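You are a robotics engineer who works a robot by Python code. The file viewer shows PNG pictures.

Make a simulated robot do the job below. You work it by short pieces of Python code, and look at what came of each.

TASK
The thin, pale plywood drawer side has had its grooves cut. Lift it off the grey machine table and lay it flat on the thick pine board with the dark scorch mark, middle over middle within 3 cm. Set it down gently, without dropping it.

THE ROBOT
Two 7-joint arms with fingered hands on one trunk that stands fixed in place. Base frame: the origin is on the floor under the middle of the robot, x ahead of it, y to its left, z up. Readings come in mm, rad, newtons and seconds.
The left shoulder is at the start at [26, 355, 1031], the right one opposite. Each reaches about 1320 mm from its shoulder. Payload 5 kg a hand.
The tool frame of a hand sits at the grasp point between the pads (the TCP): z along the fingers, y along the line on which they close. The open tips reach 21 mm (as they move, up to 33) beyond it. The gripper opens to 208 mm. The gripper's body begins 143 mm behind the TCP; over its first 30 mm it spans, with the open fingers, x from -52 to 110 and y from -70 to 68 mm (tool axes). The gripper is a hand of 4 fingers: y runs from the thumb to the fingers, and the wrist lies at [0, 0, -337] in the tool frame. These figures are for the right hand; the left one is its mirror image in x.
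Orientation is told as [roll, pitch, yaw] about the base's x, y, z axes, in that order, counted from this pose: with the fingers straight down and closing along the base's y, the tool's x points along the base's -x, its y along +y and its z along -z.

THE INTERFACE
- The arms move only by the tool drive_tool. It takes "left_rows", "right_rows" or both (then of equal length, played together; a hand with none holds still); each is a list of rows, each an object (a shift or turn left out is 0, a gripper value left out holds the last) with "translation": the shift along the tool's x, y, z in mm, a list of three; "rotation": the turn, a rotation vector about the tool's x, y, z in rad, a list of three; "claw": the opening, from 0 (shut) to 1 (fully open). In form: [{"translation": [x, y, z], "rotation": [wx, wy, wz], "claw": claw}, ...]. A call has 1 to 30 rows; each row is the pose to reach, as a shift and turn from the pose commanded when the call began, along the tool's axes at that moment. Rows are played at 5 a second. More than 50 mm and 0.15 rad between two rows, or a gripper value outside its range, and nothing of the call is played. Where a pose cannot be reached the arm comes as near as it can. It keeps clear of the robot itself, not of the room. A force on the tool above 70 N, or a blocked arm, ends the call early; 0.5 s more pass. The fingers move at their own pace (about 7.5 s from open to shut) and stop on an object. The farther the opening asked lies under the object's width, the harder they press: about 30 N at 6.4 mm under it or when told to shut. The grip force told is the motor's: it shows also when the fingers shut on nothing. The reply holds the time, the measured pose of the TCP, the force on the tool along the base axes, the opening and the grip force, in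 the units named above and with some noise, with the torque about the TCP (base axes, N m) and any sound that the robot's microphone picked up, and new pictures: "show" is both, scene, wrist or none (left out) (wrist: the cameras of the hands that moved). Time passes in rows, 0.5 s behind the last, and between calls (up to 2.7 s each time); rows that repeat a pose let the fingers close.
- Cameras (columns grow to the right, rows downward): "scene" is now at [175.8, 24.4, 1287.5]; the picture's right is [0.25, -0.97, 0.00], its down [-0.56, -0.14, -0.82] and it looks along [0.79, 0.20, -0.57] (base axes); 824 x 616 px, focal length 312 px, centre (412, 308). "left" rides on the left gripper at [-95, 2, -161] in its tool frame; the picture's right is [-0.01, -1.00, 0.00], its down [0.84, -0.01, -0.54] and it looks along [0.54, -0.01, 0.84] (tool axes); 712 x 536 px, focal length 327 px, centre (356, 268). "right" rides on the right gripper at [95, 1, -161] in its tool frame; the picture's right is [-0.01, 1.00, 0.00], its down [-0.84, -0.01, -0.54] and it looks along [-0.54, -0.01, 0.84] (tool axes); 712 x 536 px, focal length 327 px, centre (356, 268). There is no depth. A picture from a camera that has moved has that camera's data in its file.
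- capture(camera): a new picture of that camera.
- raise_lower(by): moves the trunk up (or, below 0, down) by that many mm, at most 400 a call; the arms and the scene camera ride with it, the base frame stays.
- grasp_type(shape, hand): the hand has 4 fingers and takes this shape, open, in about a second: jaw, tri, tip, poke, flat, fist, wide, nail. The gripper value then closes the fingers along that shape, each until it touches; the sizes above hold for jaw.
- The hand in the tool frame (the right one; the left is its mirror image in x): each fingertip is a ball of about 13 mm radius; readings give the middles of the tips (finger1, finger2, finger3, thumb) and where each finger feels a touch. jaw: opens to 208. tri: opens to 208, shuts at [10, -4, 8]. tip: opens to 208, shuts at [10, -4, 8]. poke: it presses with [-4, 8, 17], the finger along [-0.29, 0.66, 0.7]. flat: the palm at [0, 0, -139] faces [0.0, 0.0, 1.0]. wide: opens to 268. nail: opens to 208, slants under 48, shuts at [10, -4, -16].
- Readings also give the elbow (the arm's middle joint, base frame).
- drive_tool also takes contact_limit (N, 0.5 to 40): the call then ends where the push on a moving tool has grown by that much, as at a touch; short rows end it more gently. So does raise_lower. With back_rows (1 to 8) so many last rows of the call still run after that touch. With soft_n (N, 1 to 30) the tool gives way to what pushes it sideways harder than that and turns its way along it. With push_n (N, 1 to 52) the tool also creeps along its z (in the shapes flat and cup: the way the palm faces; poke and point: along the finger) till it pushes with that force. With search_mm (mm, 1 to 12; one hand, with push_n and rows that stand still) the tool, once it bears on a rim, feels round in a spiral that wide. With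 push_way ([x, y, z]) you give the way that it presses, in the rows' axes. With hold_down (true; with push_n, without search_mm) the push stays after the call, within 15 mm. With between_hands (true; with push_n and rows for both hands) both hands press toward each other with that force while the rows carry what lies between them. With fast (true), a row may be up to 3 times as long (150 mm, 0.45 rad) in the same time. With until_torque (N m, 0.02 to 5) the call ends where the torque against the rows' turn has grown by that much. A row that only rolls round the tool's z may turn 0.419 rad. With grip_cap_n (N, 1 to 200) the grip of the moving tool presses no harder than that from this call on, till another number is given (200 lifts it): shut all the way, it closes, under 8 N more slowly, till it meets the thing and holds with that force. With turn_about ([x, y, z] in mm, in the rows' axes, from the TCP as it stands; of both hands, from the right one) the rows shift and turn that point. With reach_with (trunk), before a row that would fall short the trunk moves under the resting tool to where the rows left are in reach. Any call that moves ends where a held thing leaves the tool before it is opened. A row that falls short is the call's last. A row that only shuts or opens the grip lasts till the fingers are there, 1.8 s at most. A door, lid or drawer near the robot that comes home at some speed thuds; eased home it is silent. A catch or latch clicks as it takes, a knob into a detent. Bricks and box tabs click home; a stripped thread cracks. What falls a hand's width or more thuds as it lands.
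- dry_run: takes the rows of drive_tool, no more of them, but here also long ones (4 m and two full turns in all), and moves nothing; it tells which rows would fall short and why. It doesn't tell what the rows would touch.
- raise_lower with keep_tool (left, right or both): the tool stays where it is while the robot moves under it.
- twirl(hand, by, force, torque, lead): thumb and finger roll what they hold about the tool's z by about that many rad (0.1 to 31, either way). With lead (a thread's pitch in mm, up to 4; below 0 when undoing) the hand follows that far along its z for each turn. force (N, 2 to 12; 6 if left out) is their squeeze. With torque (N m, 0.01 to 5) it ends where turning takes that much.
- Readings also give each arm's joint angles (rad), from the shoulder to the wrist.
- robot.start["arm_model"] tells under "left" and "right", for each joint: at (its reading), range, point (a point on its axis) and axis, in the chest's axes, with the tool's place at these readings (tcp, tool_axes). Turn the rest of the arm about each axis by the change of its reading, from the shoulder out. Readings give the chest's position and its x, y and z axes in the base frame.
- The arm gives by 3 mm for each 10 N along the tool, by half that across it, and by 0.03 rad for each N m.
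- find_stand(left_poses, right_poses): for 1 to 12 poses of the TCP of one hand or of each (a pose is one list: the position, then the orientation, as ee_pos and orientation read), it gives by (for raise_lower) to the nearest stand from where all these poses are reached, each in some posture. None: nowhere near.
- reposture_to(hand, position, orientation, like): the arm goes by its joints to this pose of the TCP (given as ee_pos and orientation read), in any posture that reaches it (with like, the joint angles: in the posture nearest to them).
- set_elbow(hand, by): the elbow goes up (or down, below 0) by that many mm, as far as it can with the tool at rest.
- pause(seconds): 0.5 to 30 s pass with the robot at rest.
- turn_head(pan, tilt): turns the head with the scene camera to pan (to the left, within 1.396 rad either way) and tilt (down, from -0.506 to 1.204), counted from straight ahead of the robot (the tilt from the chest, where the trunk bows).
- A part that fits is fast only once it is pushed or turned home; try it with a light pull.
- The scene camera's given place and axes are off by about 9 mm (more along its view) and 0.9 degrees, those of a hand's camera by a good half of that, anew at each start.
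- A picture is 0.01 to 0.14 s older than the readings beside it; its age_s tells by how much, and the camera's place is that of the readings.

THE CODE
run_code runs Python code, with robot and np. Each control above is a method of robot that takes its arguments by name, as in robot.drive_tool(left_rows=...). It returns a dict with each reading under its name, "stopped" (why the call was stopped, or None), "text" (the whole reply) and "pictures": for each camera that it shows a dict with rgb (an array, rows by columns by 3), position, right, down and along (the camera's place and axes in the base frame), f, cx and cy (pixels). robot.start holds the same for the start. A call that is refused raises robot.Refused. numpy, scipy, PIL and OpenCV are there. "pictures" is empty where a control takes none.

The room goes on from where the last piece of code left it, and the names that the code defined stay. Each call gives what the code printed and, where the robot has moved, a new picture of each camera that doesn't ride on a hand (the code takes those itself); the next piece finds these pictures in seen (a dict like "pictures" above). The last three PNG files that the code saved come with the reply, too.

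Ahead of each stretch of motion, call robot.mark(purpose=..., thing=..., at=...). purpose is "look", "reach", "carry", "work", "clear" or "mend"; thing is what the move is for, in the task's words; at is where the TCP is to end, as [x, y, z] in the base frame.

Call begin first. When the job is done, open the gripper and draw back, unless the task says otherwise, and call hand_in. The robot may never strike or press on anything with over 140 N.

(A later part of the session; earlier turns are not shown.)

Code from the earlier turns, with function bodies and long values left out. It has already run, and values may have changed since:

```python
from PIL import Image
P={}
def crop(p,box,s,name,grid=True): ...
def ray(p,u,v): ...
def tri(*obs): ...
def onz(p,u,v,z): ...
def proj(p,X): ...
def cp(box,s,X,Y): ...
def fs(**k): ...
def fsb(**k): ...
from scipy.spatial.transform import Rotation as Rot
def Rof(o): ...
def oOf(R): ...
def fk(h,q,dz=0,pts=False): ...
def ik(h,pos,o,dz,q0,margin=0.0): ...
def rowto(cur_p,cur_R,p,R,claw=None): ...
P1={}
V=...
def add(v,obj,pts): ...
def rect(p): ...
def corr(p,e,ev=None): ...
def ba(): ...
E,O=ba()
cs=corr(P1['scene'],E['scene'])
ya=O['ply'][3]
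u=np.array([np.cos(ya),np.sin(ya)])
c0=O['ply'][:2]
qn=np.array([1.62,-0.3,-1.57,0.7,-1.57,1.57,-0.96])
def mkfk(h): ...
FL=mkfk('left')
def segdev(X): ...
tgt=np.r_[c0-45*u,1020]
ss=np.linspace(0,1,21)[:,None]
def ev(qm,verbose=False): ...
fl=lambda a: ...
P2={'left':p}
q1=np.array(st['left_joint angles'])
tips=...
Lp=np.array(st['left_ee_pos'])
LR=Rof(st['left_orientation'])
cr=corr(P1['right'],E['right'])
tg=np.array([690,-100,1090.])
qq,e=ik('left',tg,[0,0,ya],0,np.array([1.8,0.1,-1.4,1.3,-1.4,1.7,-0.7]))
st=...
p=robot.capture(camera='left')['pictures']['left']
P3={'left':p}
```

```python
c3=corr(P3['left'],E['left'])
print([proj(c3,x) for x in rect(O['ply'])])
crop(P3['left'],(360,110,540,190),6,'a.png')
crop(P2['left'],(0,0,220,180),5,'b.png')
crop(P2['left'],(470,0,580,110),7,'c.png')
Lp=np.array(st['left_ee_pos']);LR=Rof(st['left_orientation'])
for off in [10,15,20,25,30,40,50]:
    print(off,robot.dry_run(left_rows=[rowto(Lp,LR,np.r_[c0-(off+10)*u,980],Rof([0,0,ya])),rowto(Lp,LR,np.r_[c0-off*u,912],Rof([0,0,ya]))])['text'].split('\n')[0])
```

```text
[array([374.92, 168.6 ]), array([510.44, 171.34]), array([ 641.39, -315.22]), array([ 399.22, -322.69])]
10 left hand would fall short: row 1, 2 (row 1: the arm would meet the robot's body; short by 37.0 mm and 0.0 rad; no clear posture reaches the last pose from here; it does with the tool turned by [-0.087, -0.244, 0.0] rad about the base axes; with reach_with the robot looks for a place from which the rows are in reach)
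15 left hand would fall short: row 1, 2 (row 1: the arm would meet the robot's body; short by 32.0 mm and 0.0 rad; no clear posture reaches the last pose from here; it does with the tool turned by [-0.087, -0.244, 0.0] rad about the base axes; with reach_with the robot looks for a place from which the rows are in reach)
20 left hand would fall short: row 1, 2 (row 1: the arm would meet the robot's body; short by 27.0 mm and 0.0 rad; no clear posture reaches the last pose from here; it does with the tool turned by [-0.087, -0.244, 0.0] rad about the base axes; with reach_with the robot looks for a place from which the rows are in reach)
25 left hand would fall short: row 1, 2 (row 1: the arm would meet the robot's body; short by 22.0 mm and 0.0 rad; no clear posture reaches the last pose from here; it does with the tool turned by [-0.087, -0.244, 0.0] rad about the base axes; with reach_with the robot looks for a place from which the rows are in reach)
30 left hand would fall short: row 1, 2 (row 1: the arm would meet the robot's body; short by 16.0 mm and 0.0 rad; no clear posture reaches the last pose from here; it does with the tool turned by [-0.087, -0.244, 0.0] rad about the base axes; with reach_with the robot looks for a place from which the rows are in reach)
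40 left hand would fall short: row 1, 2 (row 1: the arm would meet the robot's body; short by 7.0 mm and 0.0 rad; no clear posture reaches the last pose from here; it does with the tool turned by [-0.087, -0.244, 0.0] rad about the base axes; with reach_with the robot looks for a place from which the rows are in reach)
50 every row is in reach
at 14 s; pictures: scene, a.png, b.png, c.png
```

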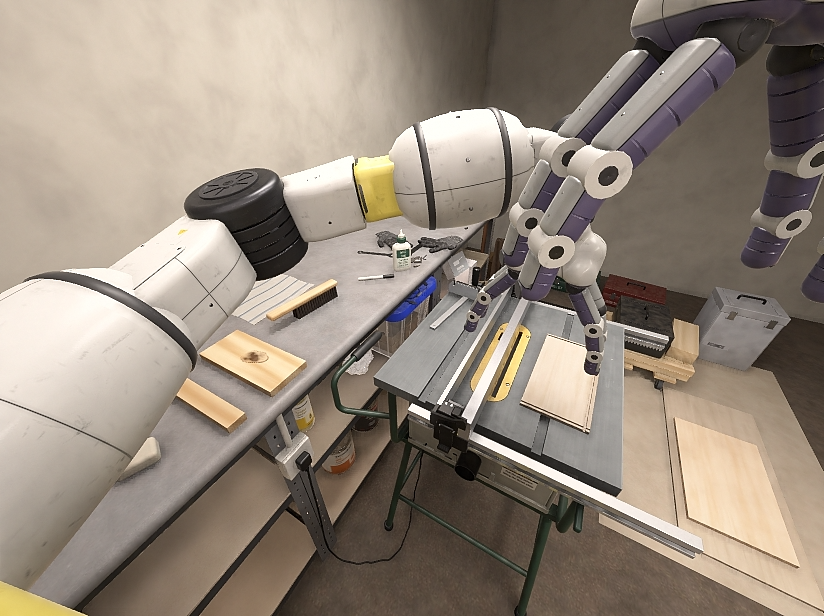

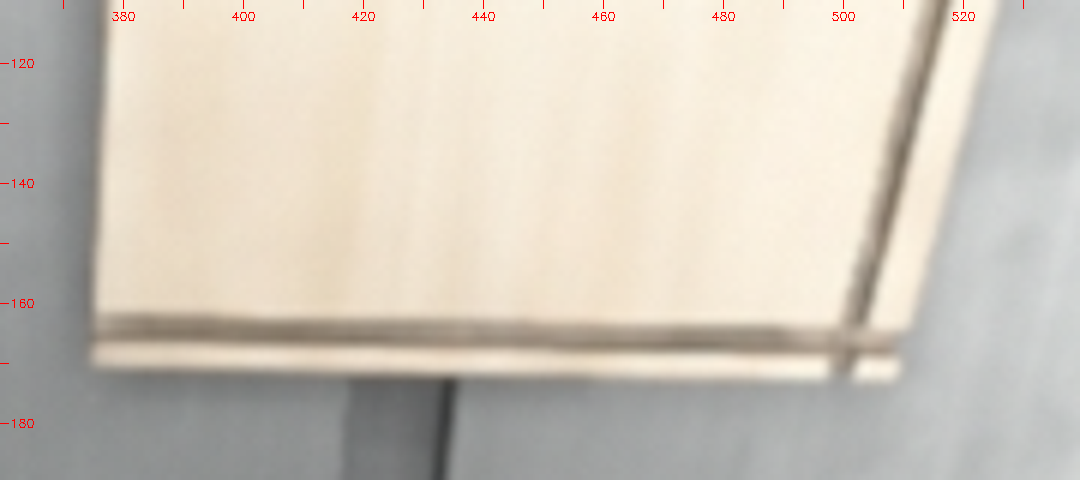

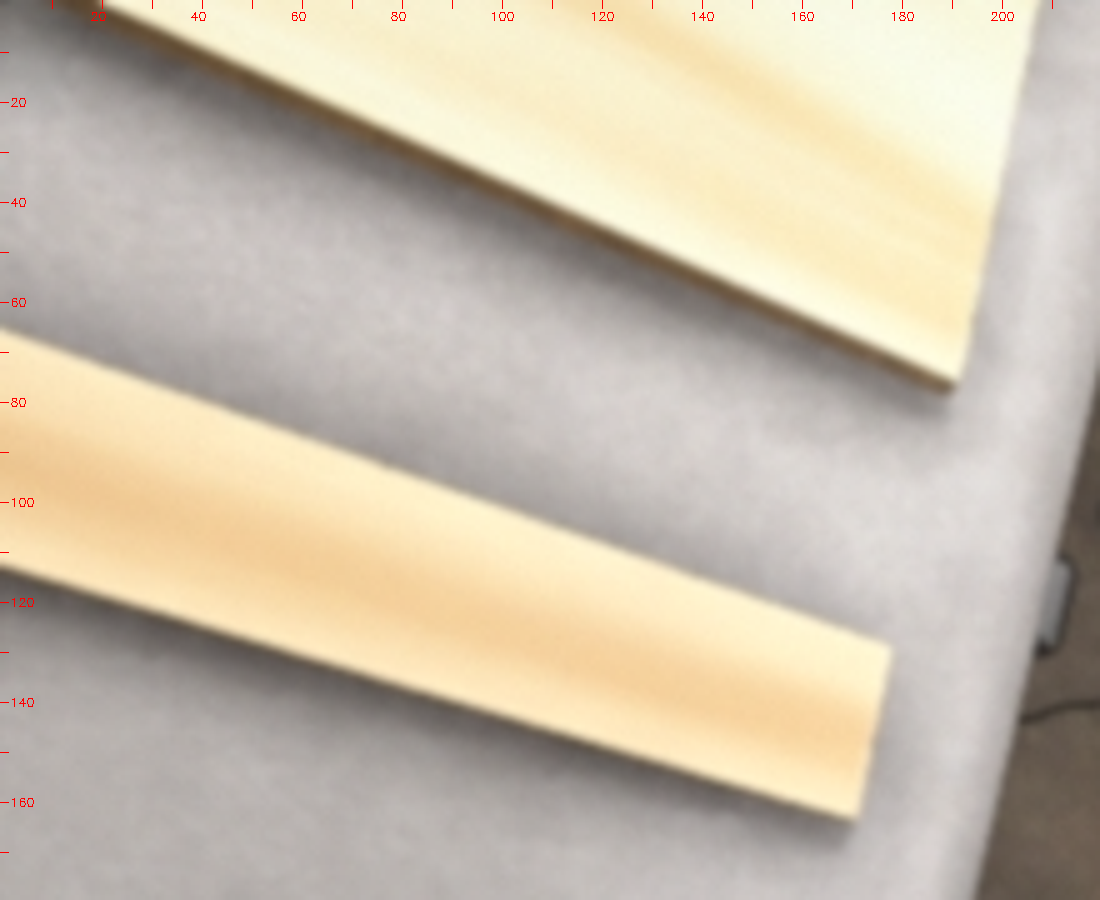

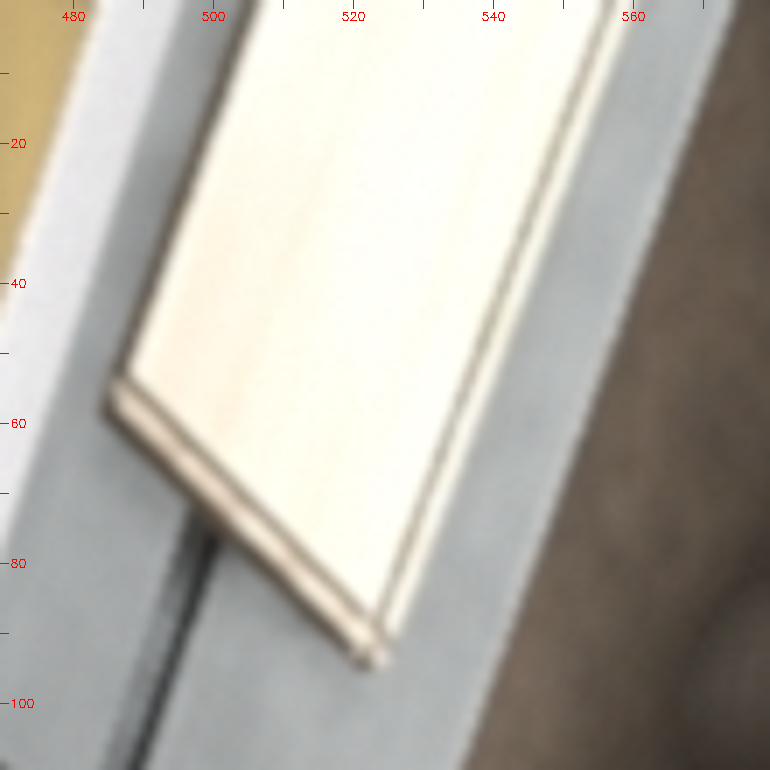

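```python
V['l2']=('left',P2['left']);V['l3']=('left',P3['left'])
add('l3','ply',[cp((360,110),6,89,366),cp((360,110),6,897,383)])
add('l2','pine',[cp((0,0),5,960,382)]);add('l2','strip',[cp((0,0),5,857,821),cp((0,0),5,892,648)])
add('l2','ply',[cp((470,0),7,109,402),cp((470,0),7,384,674)])
E,O=ba()
ya=O['ply'][3];u=np.array([np.cos(ya),np.sin(ya)]);c0=O['ply'][:2]
Rp=np.array(st['right_ee_pos']);RR=Rof(st['right_orientation'])
for mv in [None,[0,-100,50]]:
  for off in [10,15,20,25,30,40,45,50]:
    k={} if mv is None else dict(right_rows=[rowto(Rp,RR,Rp+mv,RR)]*3)
    print(mv,off,robot.dry_run(left_rows=[rowto(Lp,LR,Lp,LR),rowto(Lp,LR,np.r_[c0-(70)*u,980],Rof([0,0,ya])),rowto(Lp,LR,np.r_[c0-off*u,912],Rof([0,0,ya]))],**k)['text'].split('\n')[0][:140])
```

```text
rms px 0.23950229346110768 max 0.7524201410099067
scene [-0.502 -3.176 -6.574  0.001  0.018  0.013]
left [-0.538 -0.669 -5.392  0.003 -0.005 -0.003]
right [ 0.37   0.096  1.473 -0.005  0.001  0.002]
ply [ 799.844 -234.166  892.117   -0.32   299.792  150.068] +- [2.364 1.791 1.672 0.003 1.395 0.536]
pine [627.703 545.937 943.386   1.302 259.608 110.851] +- [2.47  2.26  1.428 0.003 1.466 0.626]
strip [494.359 585.401 942.832   1.303 259.763  41.942] +- [2.315 2.223 1.483 0.003 1.012 0.29 ]
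None 10 left hand would fall short: row 3 (row 3: the arm would meet the robot's body; short by 61.0 mm and 0.0 rad; no clear posture reaches the la
None 15 left hand would fall short: row 3 (row 3: the arm would meet the robot's body; short by 56.0 mm and 0.0 rad; no clear posture reaches the la
None 20 left hand would fall short: row 3 (row 3: the arm would meet the robot's body; short by 51.0 mm and 0.0 rad; no clear posture reaches the la
None 25 left hand would fall short: row 3 (row 3: the arm would meet the robot's body; short by 46.0 mm and 0.0 rad; no clear posture reaches the la
None 30 left hand would fall short: row 3 (row 3: the arm would meet the robot's body; short by 40.0 mm and 0.0 rad; no clear posture reaches the la
None 40 left hand would fall short: row 3 (row 3: the arm would meet the robot's body; short by 25.0 mm and 0.0 rad; no clear posture reaches the la
None 45 left hand would fall short: row 3 (row 3: the arm would meet the robot's body; short by 14.0 mm and 0.0 rad; no clear posture reaches the la
None 50 every row is in reach
[0, -100, 50] 10 left hand would fall short: row 3 (row 3: the arm would meet the robot's body; short by 65.0 mm and 0.0 rad; no clear posture reaches the la
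[0, -100, 50] 15 left hand would fall short: row 3 (row 3: the arm would meet the robot's body; short by 60.0 mm and 0.0 rad; no clear posture reaches the la
[0, -100, 50] 20 left hand would fall short: row 3 (row 3: the arm would meet the robot's body; short by 54.0 mm and 0.0 rad; no clear posture reaches the la
[0, -100, 50] 25 left hand would fall short: row 3 (row 3: the arm would meet the robot's body; short by 50.0 mm and 0.0 rad; no clear posture reaches the la
[0, -100, 50] 30 left hand would fall short: row 3 (row 3: the arm would meet the robot's body; short by 43.0 mm and 0.0 rad; no clear posture reaches the la
[0, -100, 50] 40 left hand would fall short: row 3 (row 3: the arm would meet the robot's body; short by 30.0 mm and 0.0 rad; no clear posture reaches the la
[0, -100, 50] 45 left hand would fall short: row 3 (row 3: the arm would meet the robot's body; short by 18.0 mm and 0.0 rad; no clear posture reaches the la
[0, -100, 50] 50 left hand would fall short: row 3 (row 3: the arm would meet the robot's body; short by 5.0 mm and 0.0 rad; no clear posture reaches the las
at 14 s; pictures: scene
```

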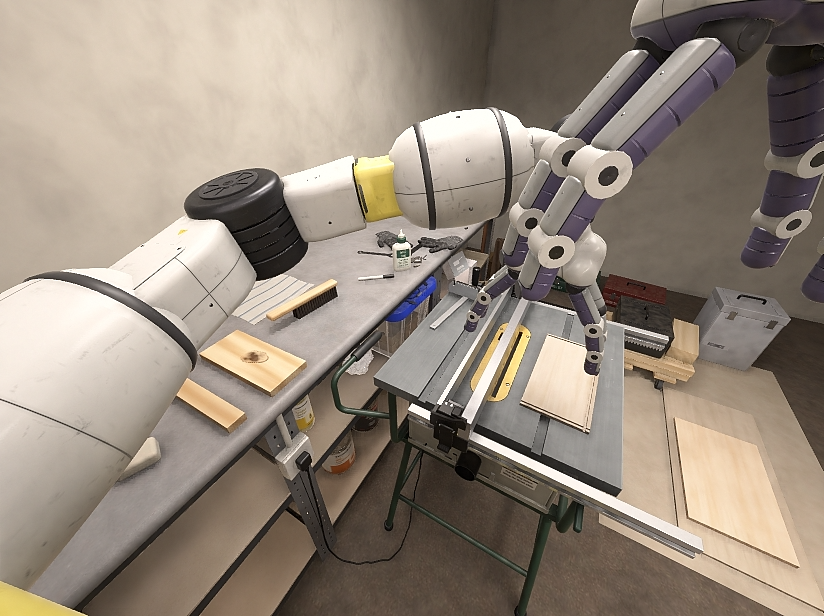

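```python
from scipy.spatial.transform import Slerp
from math import comb
def bez(C,s):
    C=np.array(C,float);n=len(C)-1
    return sum(comb(n,i)*(1-s)**(n-i)*s**i*C[i] for i in range(n+1))
sm=lambda t:t*t*(3-2*t)
def show(r,keys=('stopped','clock','left_ee_pos','left_orientation','left_contact_force','left_ft_torque','left_finger_gap','left_gripper_force','left_fingertips','left_joint angles','chest position')):
    print('\n'.join(l for l in r['text'].split('\n') if not l.startswith(('right_','chest axes','head','trunk'))));print('stopped',r['stopped'])
cmd_p=np.array(st['left_ee_pos']);cmd_R=Rof(st['left_orientation'])
Rg=Rof([0,0,ya]);end=np.r_[c0-58*u,950]
C=[cmd_p,np.r_[c0-68*u,1065],end];n=10
sl=Slerp([0,1],Rot.from_matrix([cmd_R,Rg]))
rows=[rowto(cmd_p,cmd_R,bez(C,sm(t)),sl(sm(t)).as_matrix(),1-(1-170/208)*min(1,t*1.2)) for t in np.arange(1,n+1)/n]
d=robot.dry_run(left_rows=rows)['text'];print(d)
if d.startswith('every'):
    robot.mark(purpose="reach",thing="plywood drawer side",at=fl(np.r_[c0-54*u,914]))
    st=robot.drive_tool(left_rows=rows,show='wrist');show(st)
    P4=st['pictures'];Image.fromarray(P4['left']['rgb']).save('left4.png')
```

```text
every row is in reach
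left fingertips at the last pose, as now bent (base frame): [[809.0, -114.0, 942.0], [754.0, -96.0, 942.0], [680.0, -318.0, 942.0], [735.0, -336.0, 942.0]]
clock: 16.7
left_ee_pos: [743.8, -216.9, 950.4]
left_orientation: [0.001, 0.001, -0.327]
left_contact_force: [0.5, -0.4, -0.2]
left_ft_torque: [0.02, -0.01, -0.01]
left_finger_gap: 163.5
left_gripper_force: 0.0
left_shape: jaw
left_fingertips: [[-28.5, 97.2, 8.1], [29.4, 97.2, 7.6], [28.9, -97.2, 8.8], [-29.2, -97.9, 7.8]]
left_joint angles: [1.646, -0.264, -1.569, 0.843, -1.503, 1.607, -0.789]
left_elbow: [501.3, 189.2, 1267.5]
left joints allow a turn about the tool's z of: [2.094, -3.665]
chest position: [-0.3, -0.3, 1230.9]
stopped None
at 17 s; pictures: scene, left4.png
```

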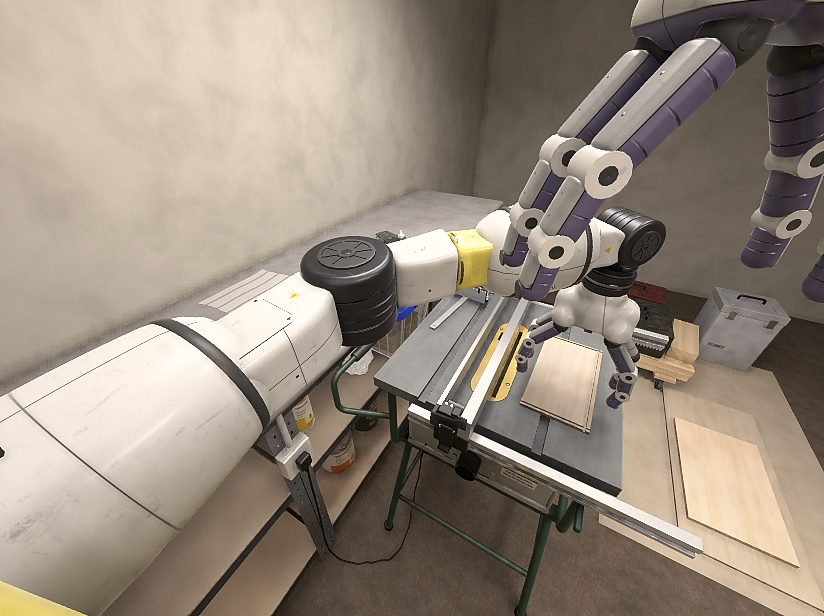

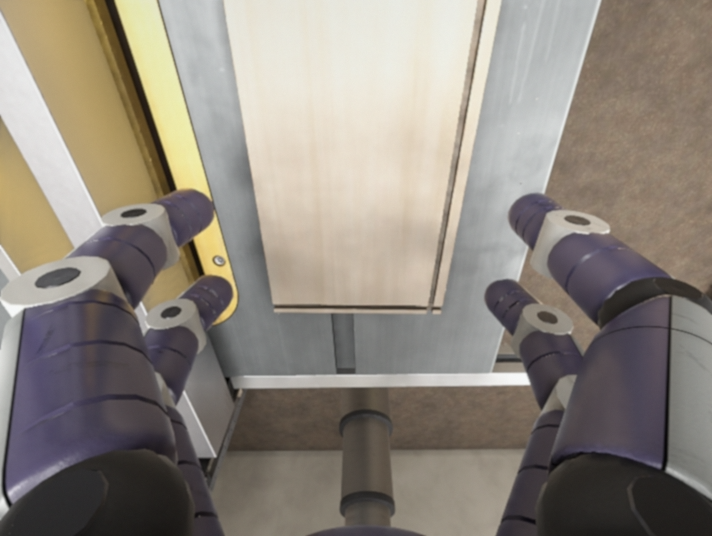

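```python
rr=robot.capture(camera='left');p4=rr['pictures']['left'];print(rr['text'][:600])
V['l4']=('left',p4)
def edgex(p,v,u0,w=8):
    g=p['rgb'].astype(float);a=(g[v-2:v+3,:,0]).mean(0)
    seg=a[int(u0)-w:int(u0)+w+1];d=np.abs(np.diff(seg));k=d.argmax();lo=max(0,k-2);hi=min(len(d),k+3)
    return int(u0)-w+1+(np.arange(lo,hi)*d[lo:hi]).sum()/d[lo:hi].sum()
c4=corr(p4,E['left']);vv=np.array([-u[1],u[0]])
Ls=[];Rs=[]
for v in range(10,300,30):
    a=edgex(p4,v,223+v*(274-223)/313);b=edgex(p4,v,502+v*(441-502)/314,5)
    Ls.append((a,v+.5));Rs.append((b,v+.5))
    A=onz(c4,a,v+.5,O['ply'][2])[:2]-c0;B=onz(c4,b,v+.5,O['ply'][2])[:2]-c0
    print(v,round(a,1),round(b,1),np.array([A@u,A@vv,B@u,B@vv]))
crop(p4,(255,270,460,335),5,'a.png')
```

```text
taken
10 225.0 499.3 [ 62.08  73.42  63.29 -74.37]
40 229.7 493.4 [ 48.76  73.52  50.04 -74.28]
70 234.7 487.8 [ 34.32  73.44  35.67 -74.4 ]
100 239.6 481.9 [ 18.61  73.48  20.03 -74.33]
130 244.5 476.2 [  1.44  73.49   2.95 -74.39]
160 249.2 470.2 [-17.39  73.59 -15.79 -74.28]
190 254.0 464.3 [-38.13  73.63 -36.43 -74.19]
220 259.2 458.8 [-61.09  73.42 -59.28 -74.38]
250 263.9 452.9 [-86.65  73.56 -84.71 -74.33]
280 269.0 447.0 [-115.27   73.4  -113.2   -74.23]
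at 17 s; pictures: a.png
```

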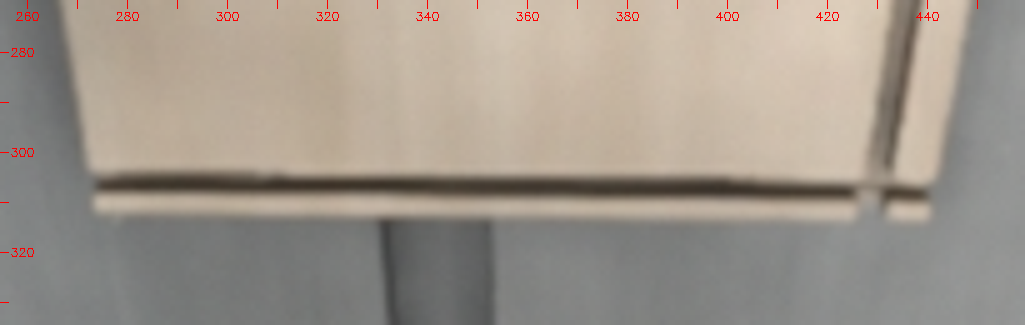

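```python
add('l4','ply',[cp((255,270),5,93,213),cp((255,270),5,930,221)])
E,O=ba()
cmd_p=np.array(st['left_ee_pos']);cmd_R=Rof(st['left_orientation'])
g=c0-54*u-0.4*vv
rows=[rowto(cmd_p,cmd_R,np.r_[g,z],Rg) for z in [935,920,912,909,907,905.5,904,902.5,901,899.5,898,896.5,895]]
d=robot.dry_run(left_rows=rows)['text'];print(d)
if d.startswith('every'):
    st=robot.drive_tool(left_rows=rows,contact_limit=3,show='wrist');show(st)
    Image.fromarray(st['pictures']['left']['rgb']).save('left5.png')
```

```text
rms px 0.2408824829986214 max 0.7467085693942863
scene [-0.588 -3.438 -6.777  0.     0.018  0.014]
left [-0.336 -1.076 -6.651  0.002 -0.006 -0.003]
right [ 0.376 -0.063  1.77  -0.005  0.001  0.003]
ply [ 799.581 -234.231  891.767   -0.32   299.639  150.035] +- [2.197 1.704 1.492 0.002 1.3   0.426]
pine [628.44  546.772 943.238   1.301 260.169 110.95 ] +- [2.366 1.889 1.411 0.003 1.348 0.606]
strip [494.929 586.409 942.771   1.302 260.291  42.019] +- [2.249 1.808 1.476 0.002 0.862 0.279]
every row is in reach
left fingertips at the last pose, as now bent (base frame): [[807.0, -133.0, 887.0], [752.0, -115.0, 887.0], [691.0, -301.0, 887.0], [746.0, -319.0, 887.0]]
clock: 20.3
left_ee_pos: [747.6, -217.0, 901.2]
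left_orientation: [0.0, 0.0, -0.319]
left_contact_force: [0.2, -0.2, -0.2]
left_ft_torque: [0.0, 0.01, 0.0]
left_finger_gap: 166.4
left_gripper_force: 0.1
left_shape: jaw
left_fingertips: [[-28.7, 98.2, 9.0], [29.4, 97.9, 8.3], [27.9, -98.1, 7.7], [-29.2, -97.9, 7.8]]
left_joint angles: [1.597, -0.267, -1.6, 0.831, -1.527, 1.56, -0.791]
left_elbow: [500.5, 184.3, 1241.2]
left joints allow a turn about the tool's z of: [2.094, -3.665]
chest position: [-0.4, -0.2, 1230.8]
stopped in row 10 (left hand): the force on the tool changed by as much as was asked; the commanded pose now lies on the row's line, as far along as the tool got
stopped stopped in row 10 (left hand): the force on the tool changed by as much as was asked; the commanded pose now lies on the row's line, as far along as the tool got
at 20 s; pictures: scene, left5.png
```

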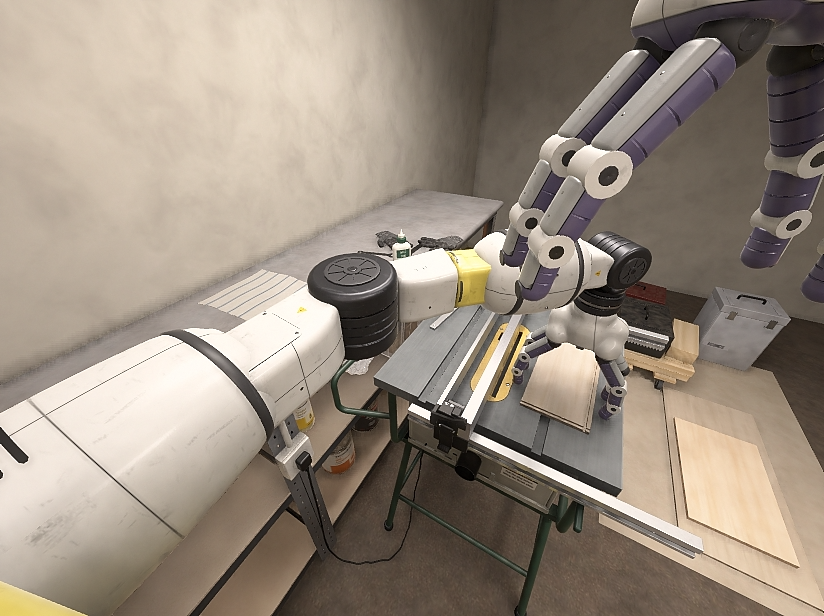

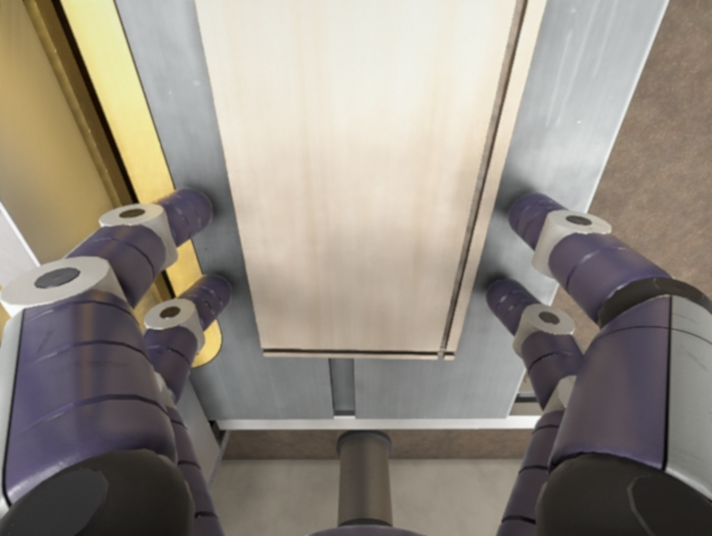

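```python
st=robot.drive_tool(left_rows=[{'claw':0.0}]*3,push_n=3,grip_cap_n=30,show='wrist');show(st)
p6=st['pictures']['left'];Image.fromarray(p6['rgb']).save('left6.png')
```

```text
clock: 22.2
left_ee_pos: [748.5, -216.2, 902.8]
left_orientation: [0.0, 0.0, -0.317]
left_contact_force: [-0.1, 1.2, 3.8]
left_mean force: [0.4, 1.17, 3.69]
left_ft_torque: [0.03, 0.0, 0.03]
left_finger_gap: 144.0
left_gripper_force: 5.2
left_shape: jaw
left_fingertips: [[-29.1, 82.2, 6.8], [29.8, 84.2, 8.6], [29.5, -84.1, 9.4], [-29.2, -86.6, 9.4]]
left_touch: [[-29.5, 74.2, 14.3], [30.3, 74.8, 13.6], [28.4, -75.9, 14.4], [-29.6, -76.5, 14.2]]
left_joint angles: [1.597, -0.267, -1.6, 0.833, -1.527, 1.562, -0.789]
left_elbow: [500.1, 184.4, 1242.2]
left joints allow a turn about the tool's z of: [2.094, -3.665]
chest position: [-0.4, -0.1, 1230.8]
stopped None
at 22 s; pictures: scene, left6.png
```

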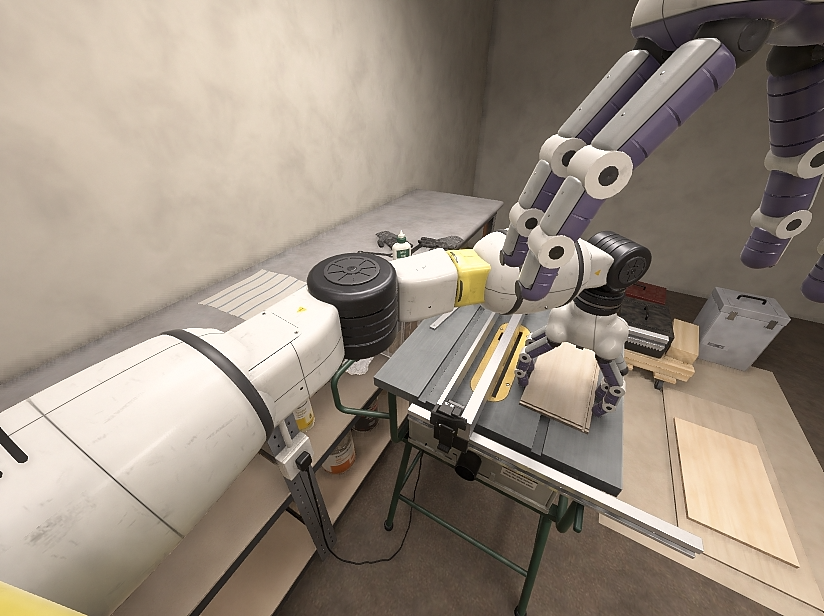

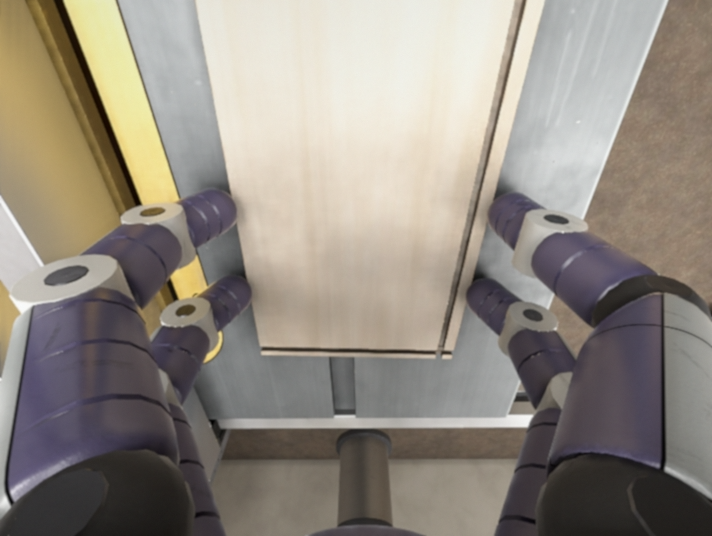

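```python
st=robot.pause(seconds=0.6);show(st)
```

```text
clock: 22.8
left_ee_pos: [748.5, -216.2, 902.8]
left_orientation: [0.0, 0.0, -0.317]
left_contact_force: [-0.1, 0.7, 3.5]
left_mean force: [0.17, 1.59, 3.27]
left_ft_torque: [0.03, 0.02, 0.05]
left_finger_gap: 144.0
left_gripper_force: 5.3
left_shape: jaw
left_fingertips: [[-29.1, 82.2, 6.8], [29.8, 84.2, 8.6], [29.5, -84.1, 9.4], [-29.2, -86.6, 9.4]]
left_touch: [[-29.6, 73.8, 14.1], [29.4, 75.4, 14.2], [28.9, -75.5, 13.5], [-29.9, -75.5, 14.4]]
left_joint angles: [1.597, -0.267, -1.6, 0.831, -1.527, 1.562, -0.789]
left_elbow: [500.1, 184.4, 1242.2]
chest position: [-0.4, -0.1, 1230.8]
stopped None
at 23 s; pictures: scene
```

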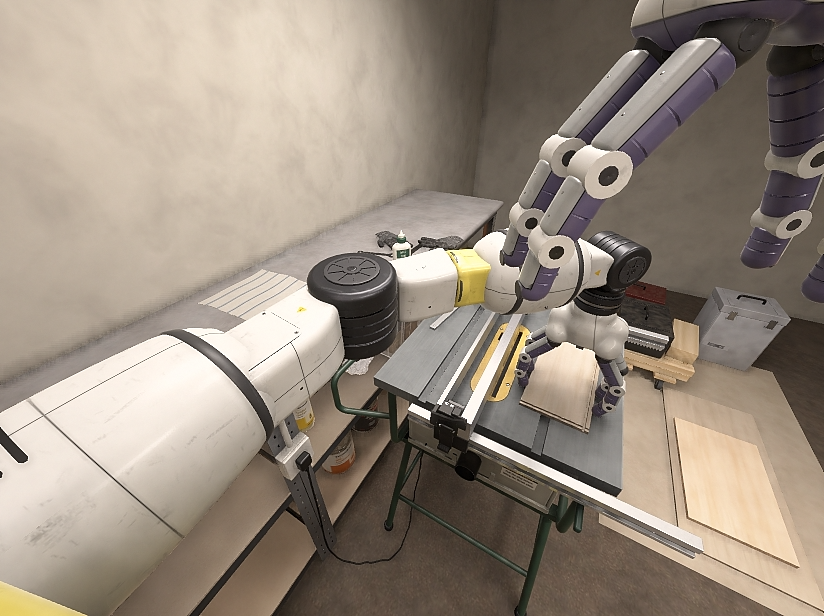

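```python
st=robot.drive_tool(left_rows=[{'claw':0.0}]*4,push_n=14,grip_cap_n=30,show='wrist');show(st)
p7=st['pictures']['left'];Image.fromarray(p7['rgb']).save('left7.png')
```

```text
clock: 23.8
left_ee_pos: [748.6, -216.1, 902.5]
left_orientation: [0.0, 0.0, -0.317]
left_contact_force: [0.3, 1.1, 12.8]
left_mean force: [0.08, 0.64, 11.22]
left_ft_torque: [0.07, 0.06, 0.05]
left_finger_gap: 143.6
left_gripper_force: 5.1
left_shape: jaw
left_fingertips: [[-29.1, 82.2, 6.8], [29.8, 84.2, 8.6], [28.6, -84.3, 7.4], [-29.2, -86.6, 9.4]]
left_touch: [[-30.0, 79.5, 17.5], [29.2, 77.9, 15.5], [29.1, -81.4, 18.4], [-29.8, -75.0, 13.3]]
left_joint angles: [1.597, -0.267, -1.6, 0.829, -1.527, 1.562, -0.791]
left_elbow: [500.1, 184.4, 1242.2]
left joints allow a turn about the tool's z of: [2.094, -3.665]
chest position: [-0.8, 0.0, 1230.9]
stopped None
at 24 s; pictures: scene, left7.png
```

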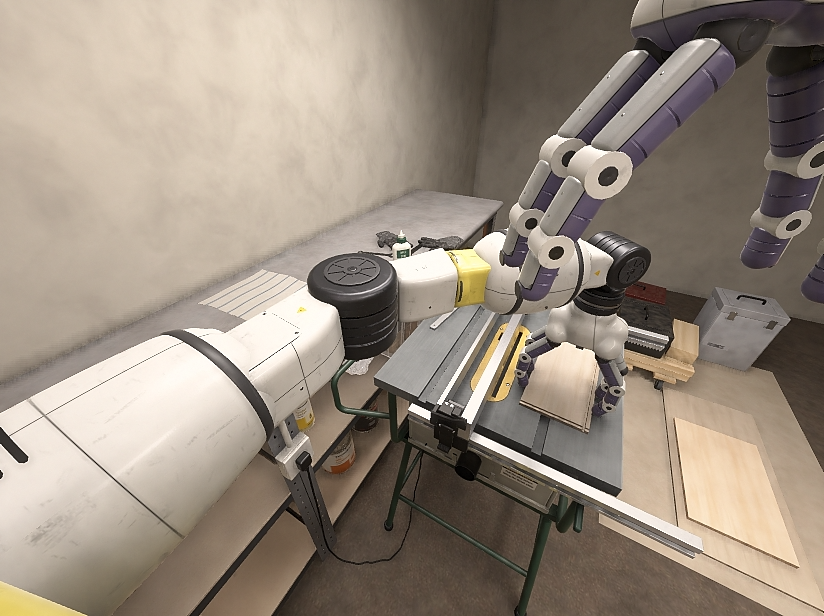

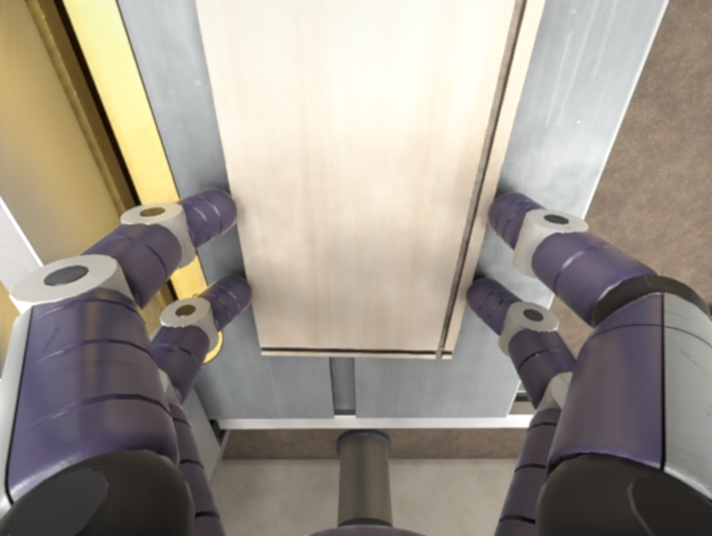

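```python
st=robot.drive_tool(left_rows=[{'translation':[0,0,-1.5],'claw':134/208},{'translation':[0,0,-3],'claw':134/208},{'translation':[0,0,-3],'claw':134/208},{'translation':[0,0,-3],'claw':134/208}],grip_cap_n=200,show='wrist');show(st)
p8=st['pictures']['left'];Image.fromarray(p8['rgb']).save('left8.png')
```

```text
clock: 24.7
left_ee_pos: [748.5, -216.1, 902.6]
left_orientation: [0.0, 0.0, -0.317]
left_contact_force: [1.0, 1.6, 7.0]
left_mean force: [0.2, 0.7, 6.7]
left_ft_torque: [0.0, 0.0, 0.04]
left_finger_gap: 143.6
left_gripper_force: 5.1
left_shape: jaw
left_fingertips: [[-29.1, 82.2, 6.8], [29.8, 84.2, 8.6], [28.7, -83.8, 9.5], [-29.2, -86.6, 9.4]]
left_touch: [[-29.4, 75.8, 15.2], [30.2, 75.1, 13.2], [28.5, -77.9, 16.2], [-30.0, -76.1, 13.5]]
left_joint angles: [1.597, -0.265, -1.6, 0.833, -1.527, 1.56, -0.789]
left_elbow: [500.2, 182.6, 1241.1]
left joints allow a turn about the tool's z of: [2.094, -3.665]
chest position: [-0.6, -0.1, 1230.8]
stopped None
at 25 s; pictures: scene, left8.png
```

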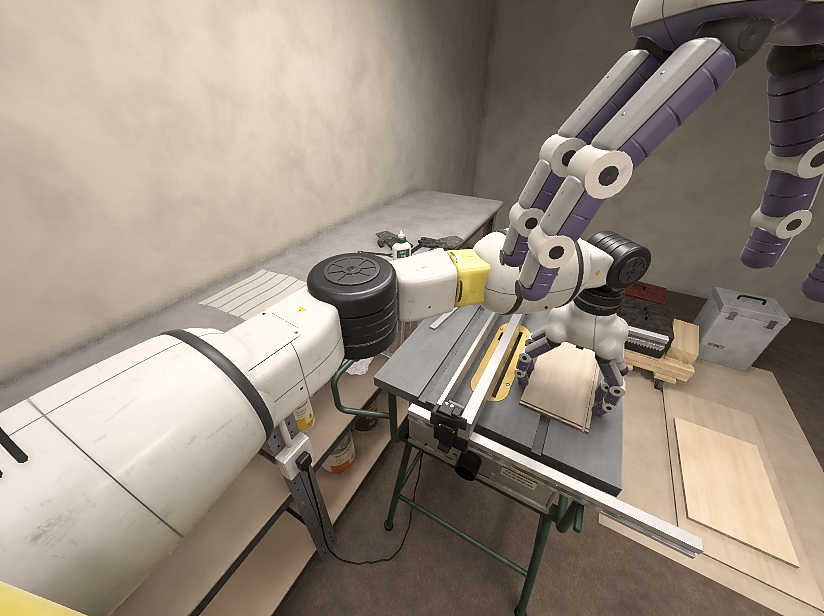

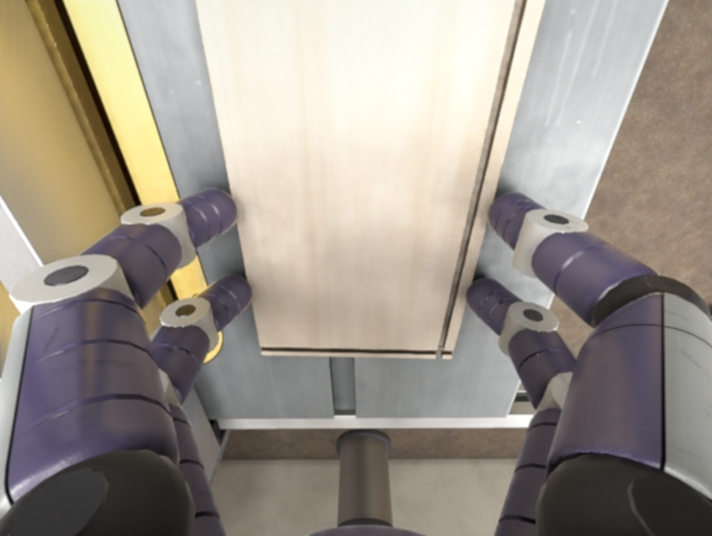

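```python
robot.mark(purpose="mend",thing="plywood drawer side",at=[748.5,-216.2,903.2])
st=robot.drive_tool(left_rows=[{'translation':[0,0,-2.5],'claw':156/208},{'translation':[0,0,-3.3],'claw':156/208},{'translation':[0,0,-3.3],'claw':156/208}],show='wrist');show(st)
p9=st['pictures']['left'];Image.fromarray(p9['rgb']).save('left9.png')
```

```text
clock: 25.8
left_ee_pos: [748.3, -216.4, 903.2]
left_orientation: [0.0, 0.0, -0.319]
left_contact_force: [-0.6, 0.4, -0.8]
left_ft_torque: [0.01, -0.02, -0.02]
left_finger_gap: 155.5
left_gripper_force: 0.1
left_shape: jaw
left_fingertips: [[-28.7, 91.1, 8.8], [29.2, 91.0, 8.7], [28.6, -91.3, 7.4], [-28.6, -90.2, 9.0]]
left_joint angles: [1.597, -0.265, -1.6, 0.833, -1.527, 1.562, -0.789]
left_elbow: [500.2, 182.6, 1241.1]
left joints allow a turn about the tool's z of: [2.094, -3.665]
chest position: [-0.3, -0.2, 1230.8]
stopped None
at 26 s; pictures: scene, left9.png
```

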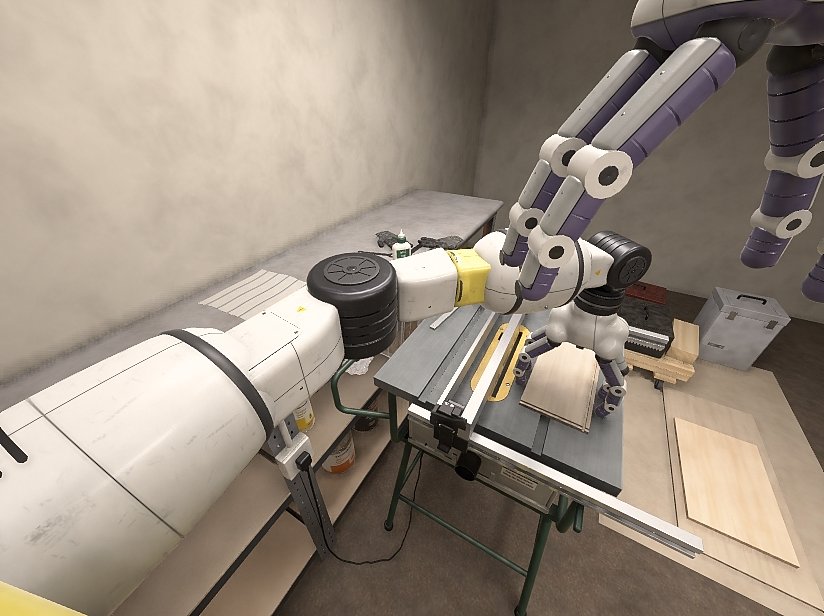

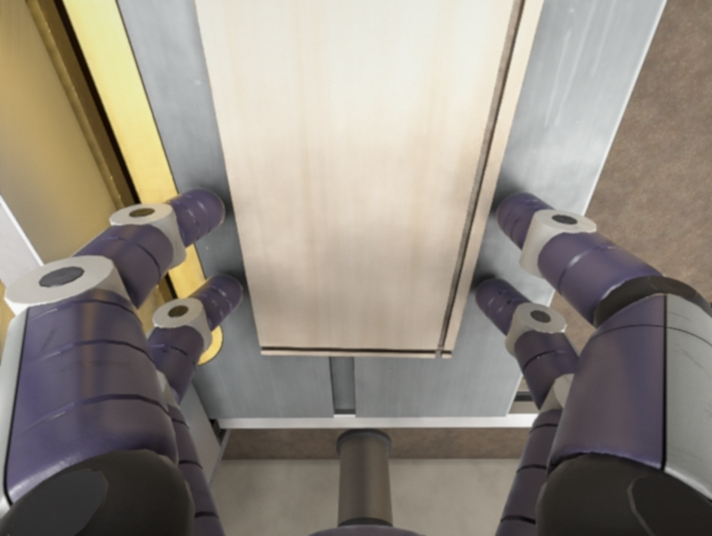

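```python
st=robot.drive_tool(left_rows=[{'translation':[0,-0.5,1.5],'claw':156/208},{'translation':[0,-0.5,1.5],'claw':0.0},{'translation':[0,-0.5,1.5],'claw':0.0},{'translation':[0,-0.5,1.5],'claw':0.0}],show='wrist');show(st)
p10=st['pictures']['left'];Image.fromarray(p10['rgb']).save('left10.png')
```

```text
clock: 27.6
left_ee_pos: [748.5, -216.1, 902.8]
left_orientation: [0.002, 0.0, -0.317]
left_contact_force: [-0.2, 0.4, 3.8]
left_mean force: [0.19, 0.35, 4.17]
left_ft_torque: [0.04, -0.03, 0.05]
left_finger_gap: 143.1
left_gripper_force: 5.0
left_shape: jaw
left_fingertips: [[-28.7, 83.2, 9.7], [28.6, 84.2, 9.2], [29.6, -84.2, 7.6], [-28.6, -85.9, 9.4]]
left_touch: [[-28.6, 74.3, 14.1], [30.2, 75.3, 13.9], [28.8, -75.5, 13.6], [-30.4, -76.1, 14.1]]
left_joint angles: [1.597, -0.267, -1.6, 0.831, -1.527, 1.562, -0.789]
left_elbow: [501.8, 183.7, 1239.0]
left joints allow a turn about the tool's z of: [2.094, -3.665]
chest position: [-0.4, -0.1, 1230.8]
stopped None
at 28 s; pictures: scene, left10.png
```

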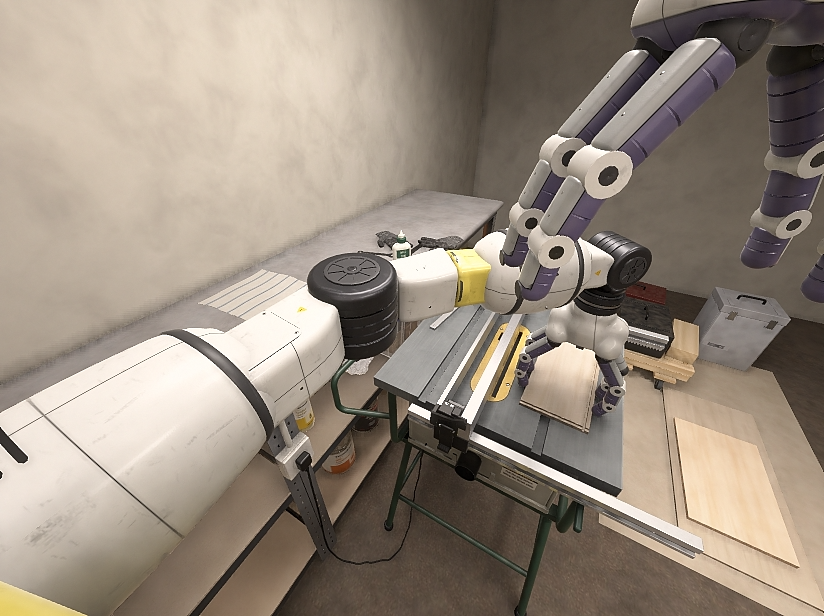

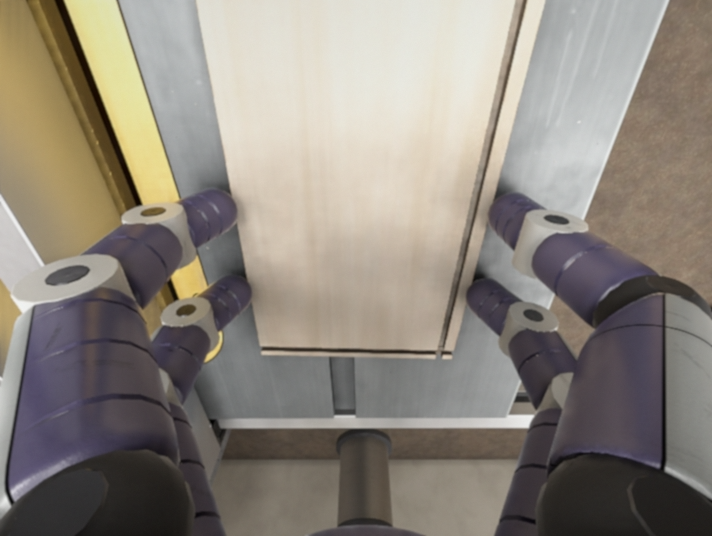

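```python
robot.mark(purpose="carry",thing="plywood drawer side",at=[614,495,965])
st=robot.drive_tool(left_rows=[{'translation':[0,0,-z]} for z in [1,2,3,4.5,6,7]],show='wrist');show(st)
p11=st['pictures']['left'];Image.fromarray(p11['rgb']).save('left11.png')
```

```text
clock: 29.3
left_ee_pos: [749.9, -215.5, 909.5]
left_orientation: [0.002, 0.0, -0.317]
left_contact_force: [0.9, 3.0, 4.0]
left_ft_torque: [0.08, 0.01, 0.02]
left_finger_gap: 120.0
left_gripper_force: 9.8
left_shape: jaw
left_fingertips: [[-29.2, 72.3, 8.6], [29.3, 73.3, 7.0], [29.8, -73.8, 7.9], [-29.0, -72.7, 8.9]]
left_touch: [[-24.4, 73.9, 23.0], [35.1, 74.8, 22.8], [24.1, -75.0, 23.5], [-29.4, -72.2, 21.0]]
left_joint angles: [1.604, -0.269, -1.597, 0.829, -1.524, 1.569, -0.789]
left_elbow: [502.9, 184.5, 1248.2]
left joints allow a turn about the tool's z of: [2.094, -3.665]
chest position: [-0.4, 0.0, 1230.8]
stopped None
at 29 s; pictures: scene, left11.png
```

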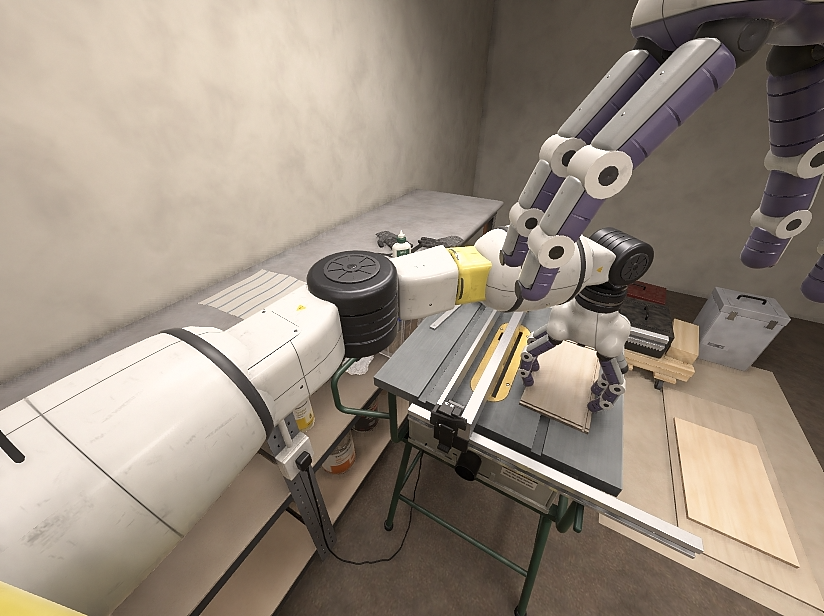

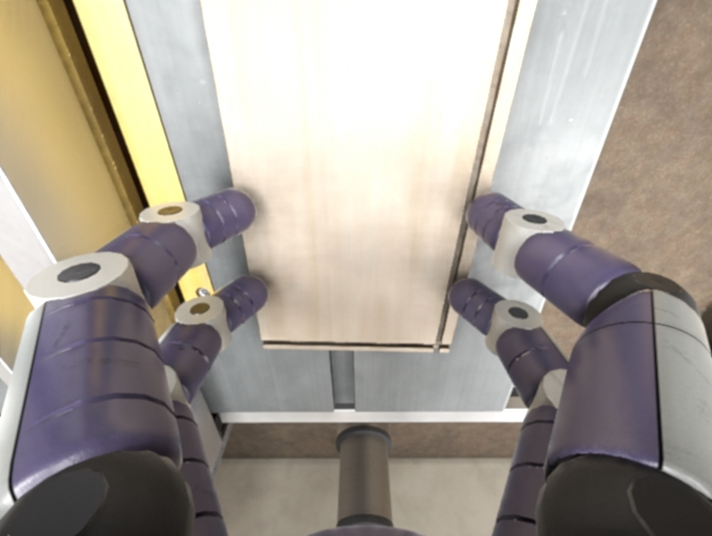

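```python
s=robot.capture(camera='scene')['pictures']['scene'];rr=robot.capture(camera='right')['pictures']['right']
crop(s,(500,320,640,440),7,'a.png')
ims=[Image.fromarray(P1['scene']['rgb']).crop((280,160,350,230)).resize((490,490),Image.BICUBIC),Image.fromarray(P['scene']['rgb']).crop((495,225,585,315)).resize((490,490),Image.BICUBIC),Image.fromarray(P['scene']['rgb']).crop((40,150,150,230)).resize((674,490),Image.BICUBIC)]
Image.fromarray(np.hstack([np.array(i) for i in ims])).save('b.png')
crop(rr,(200,150,400,350),5,'c.png')
```

```text
at 29 s; pictures: a.png, b.png, c.png
```

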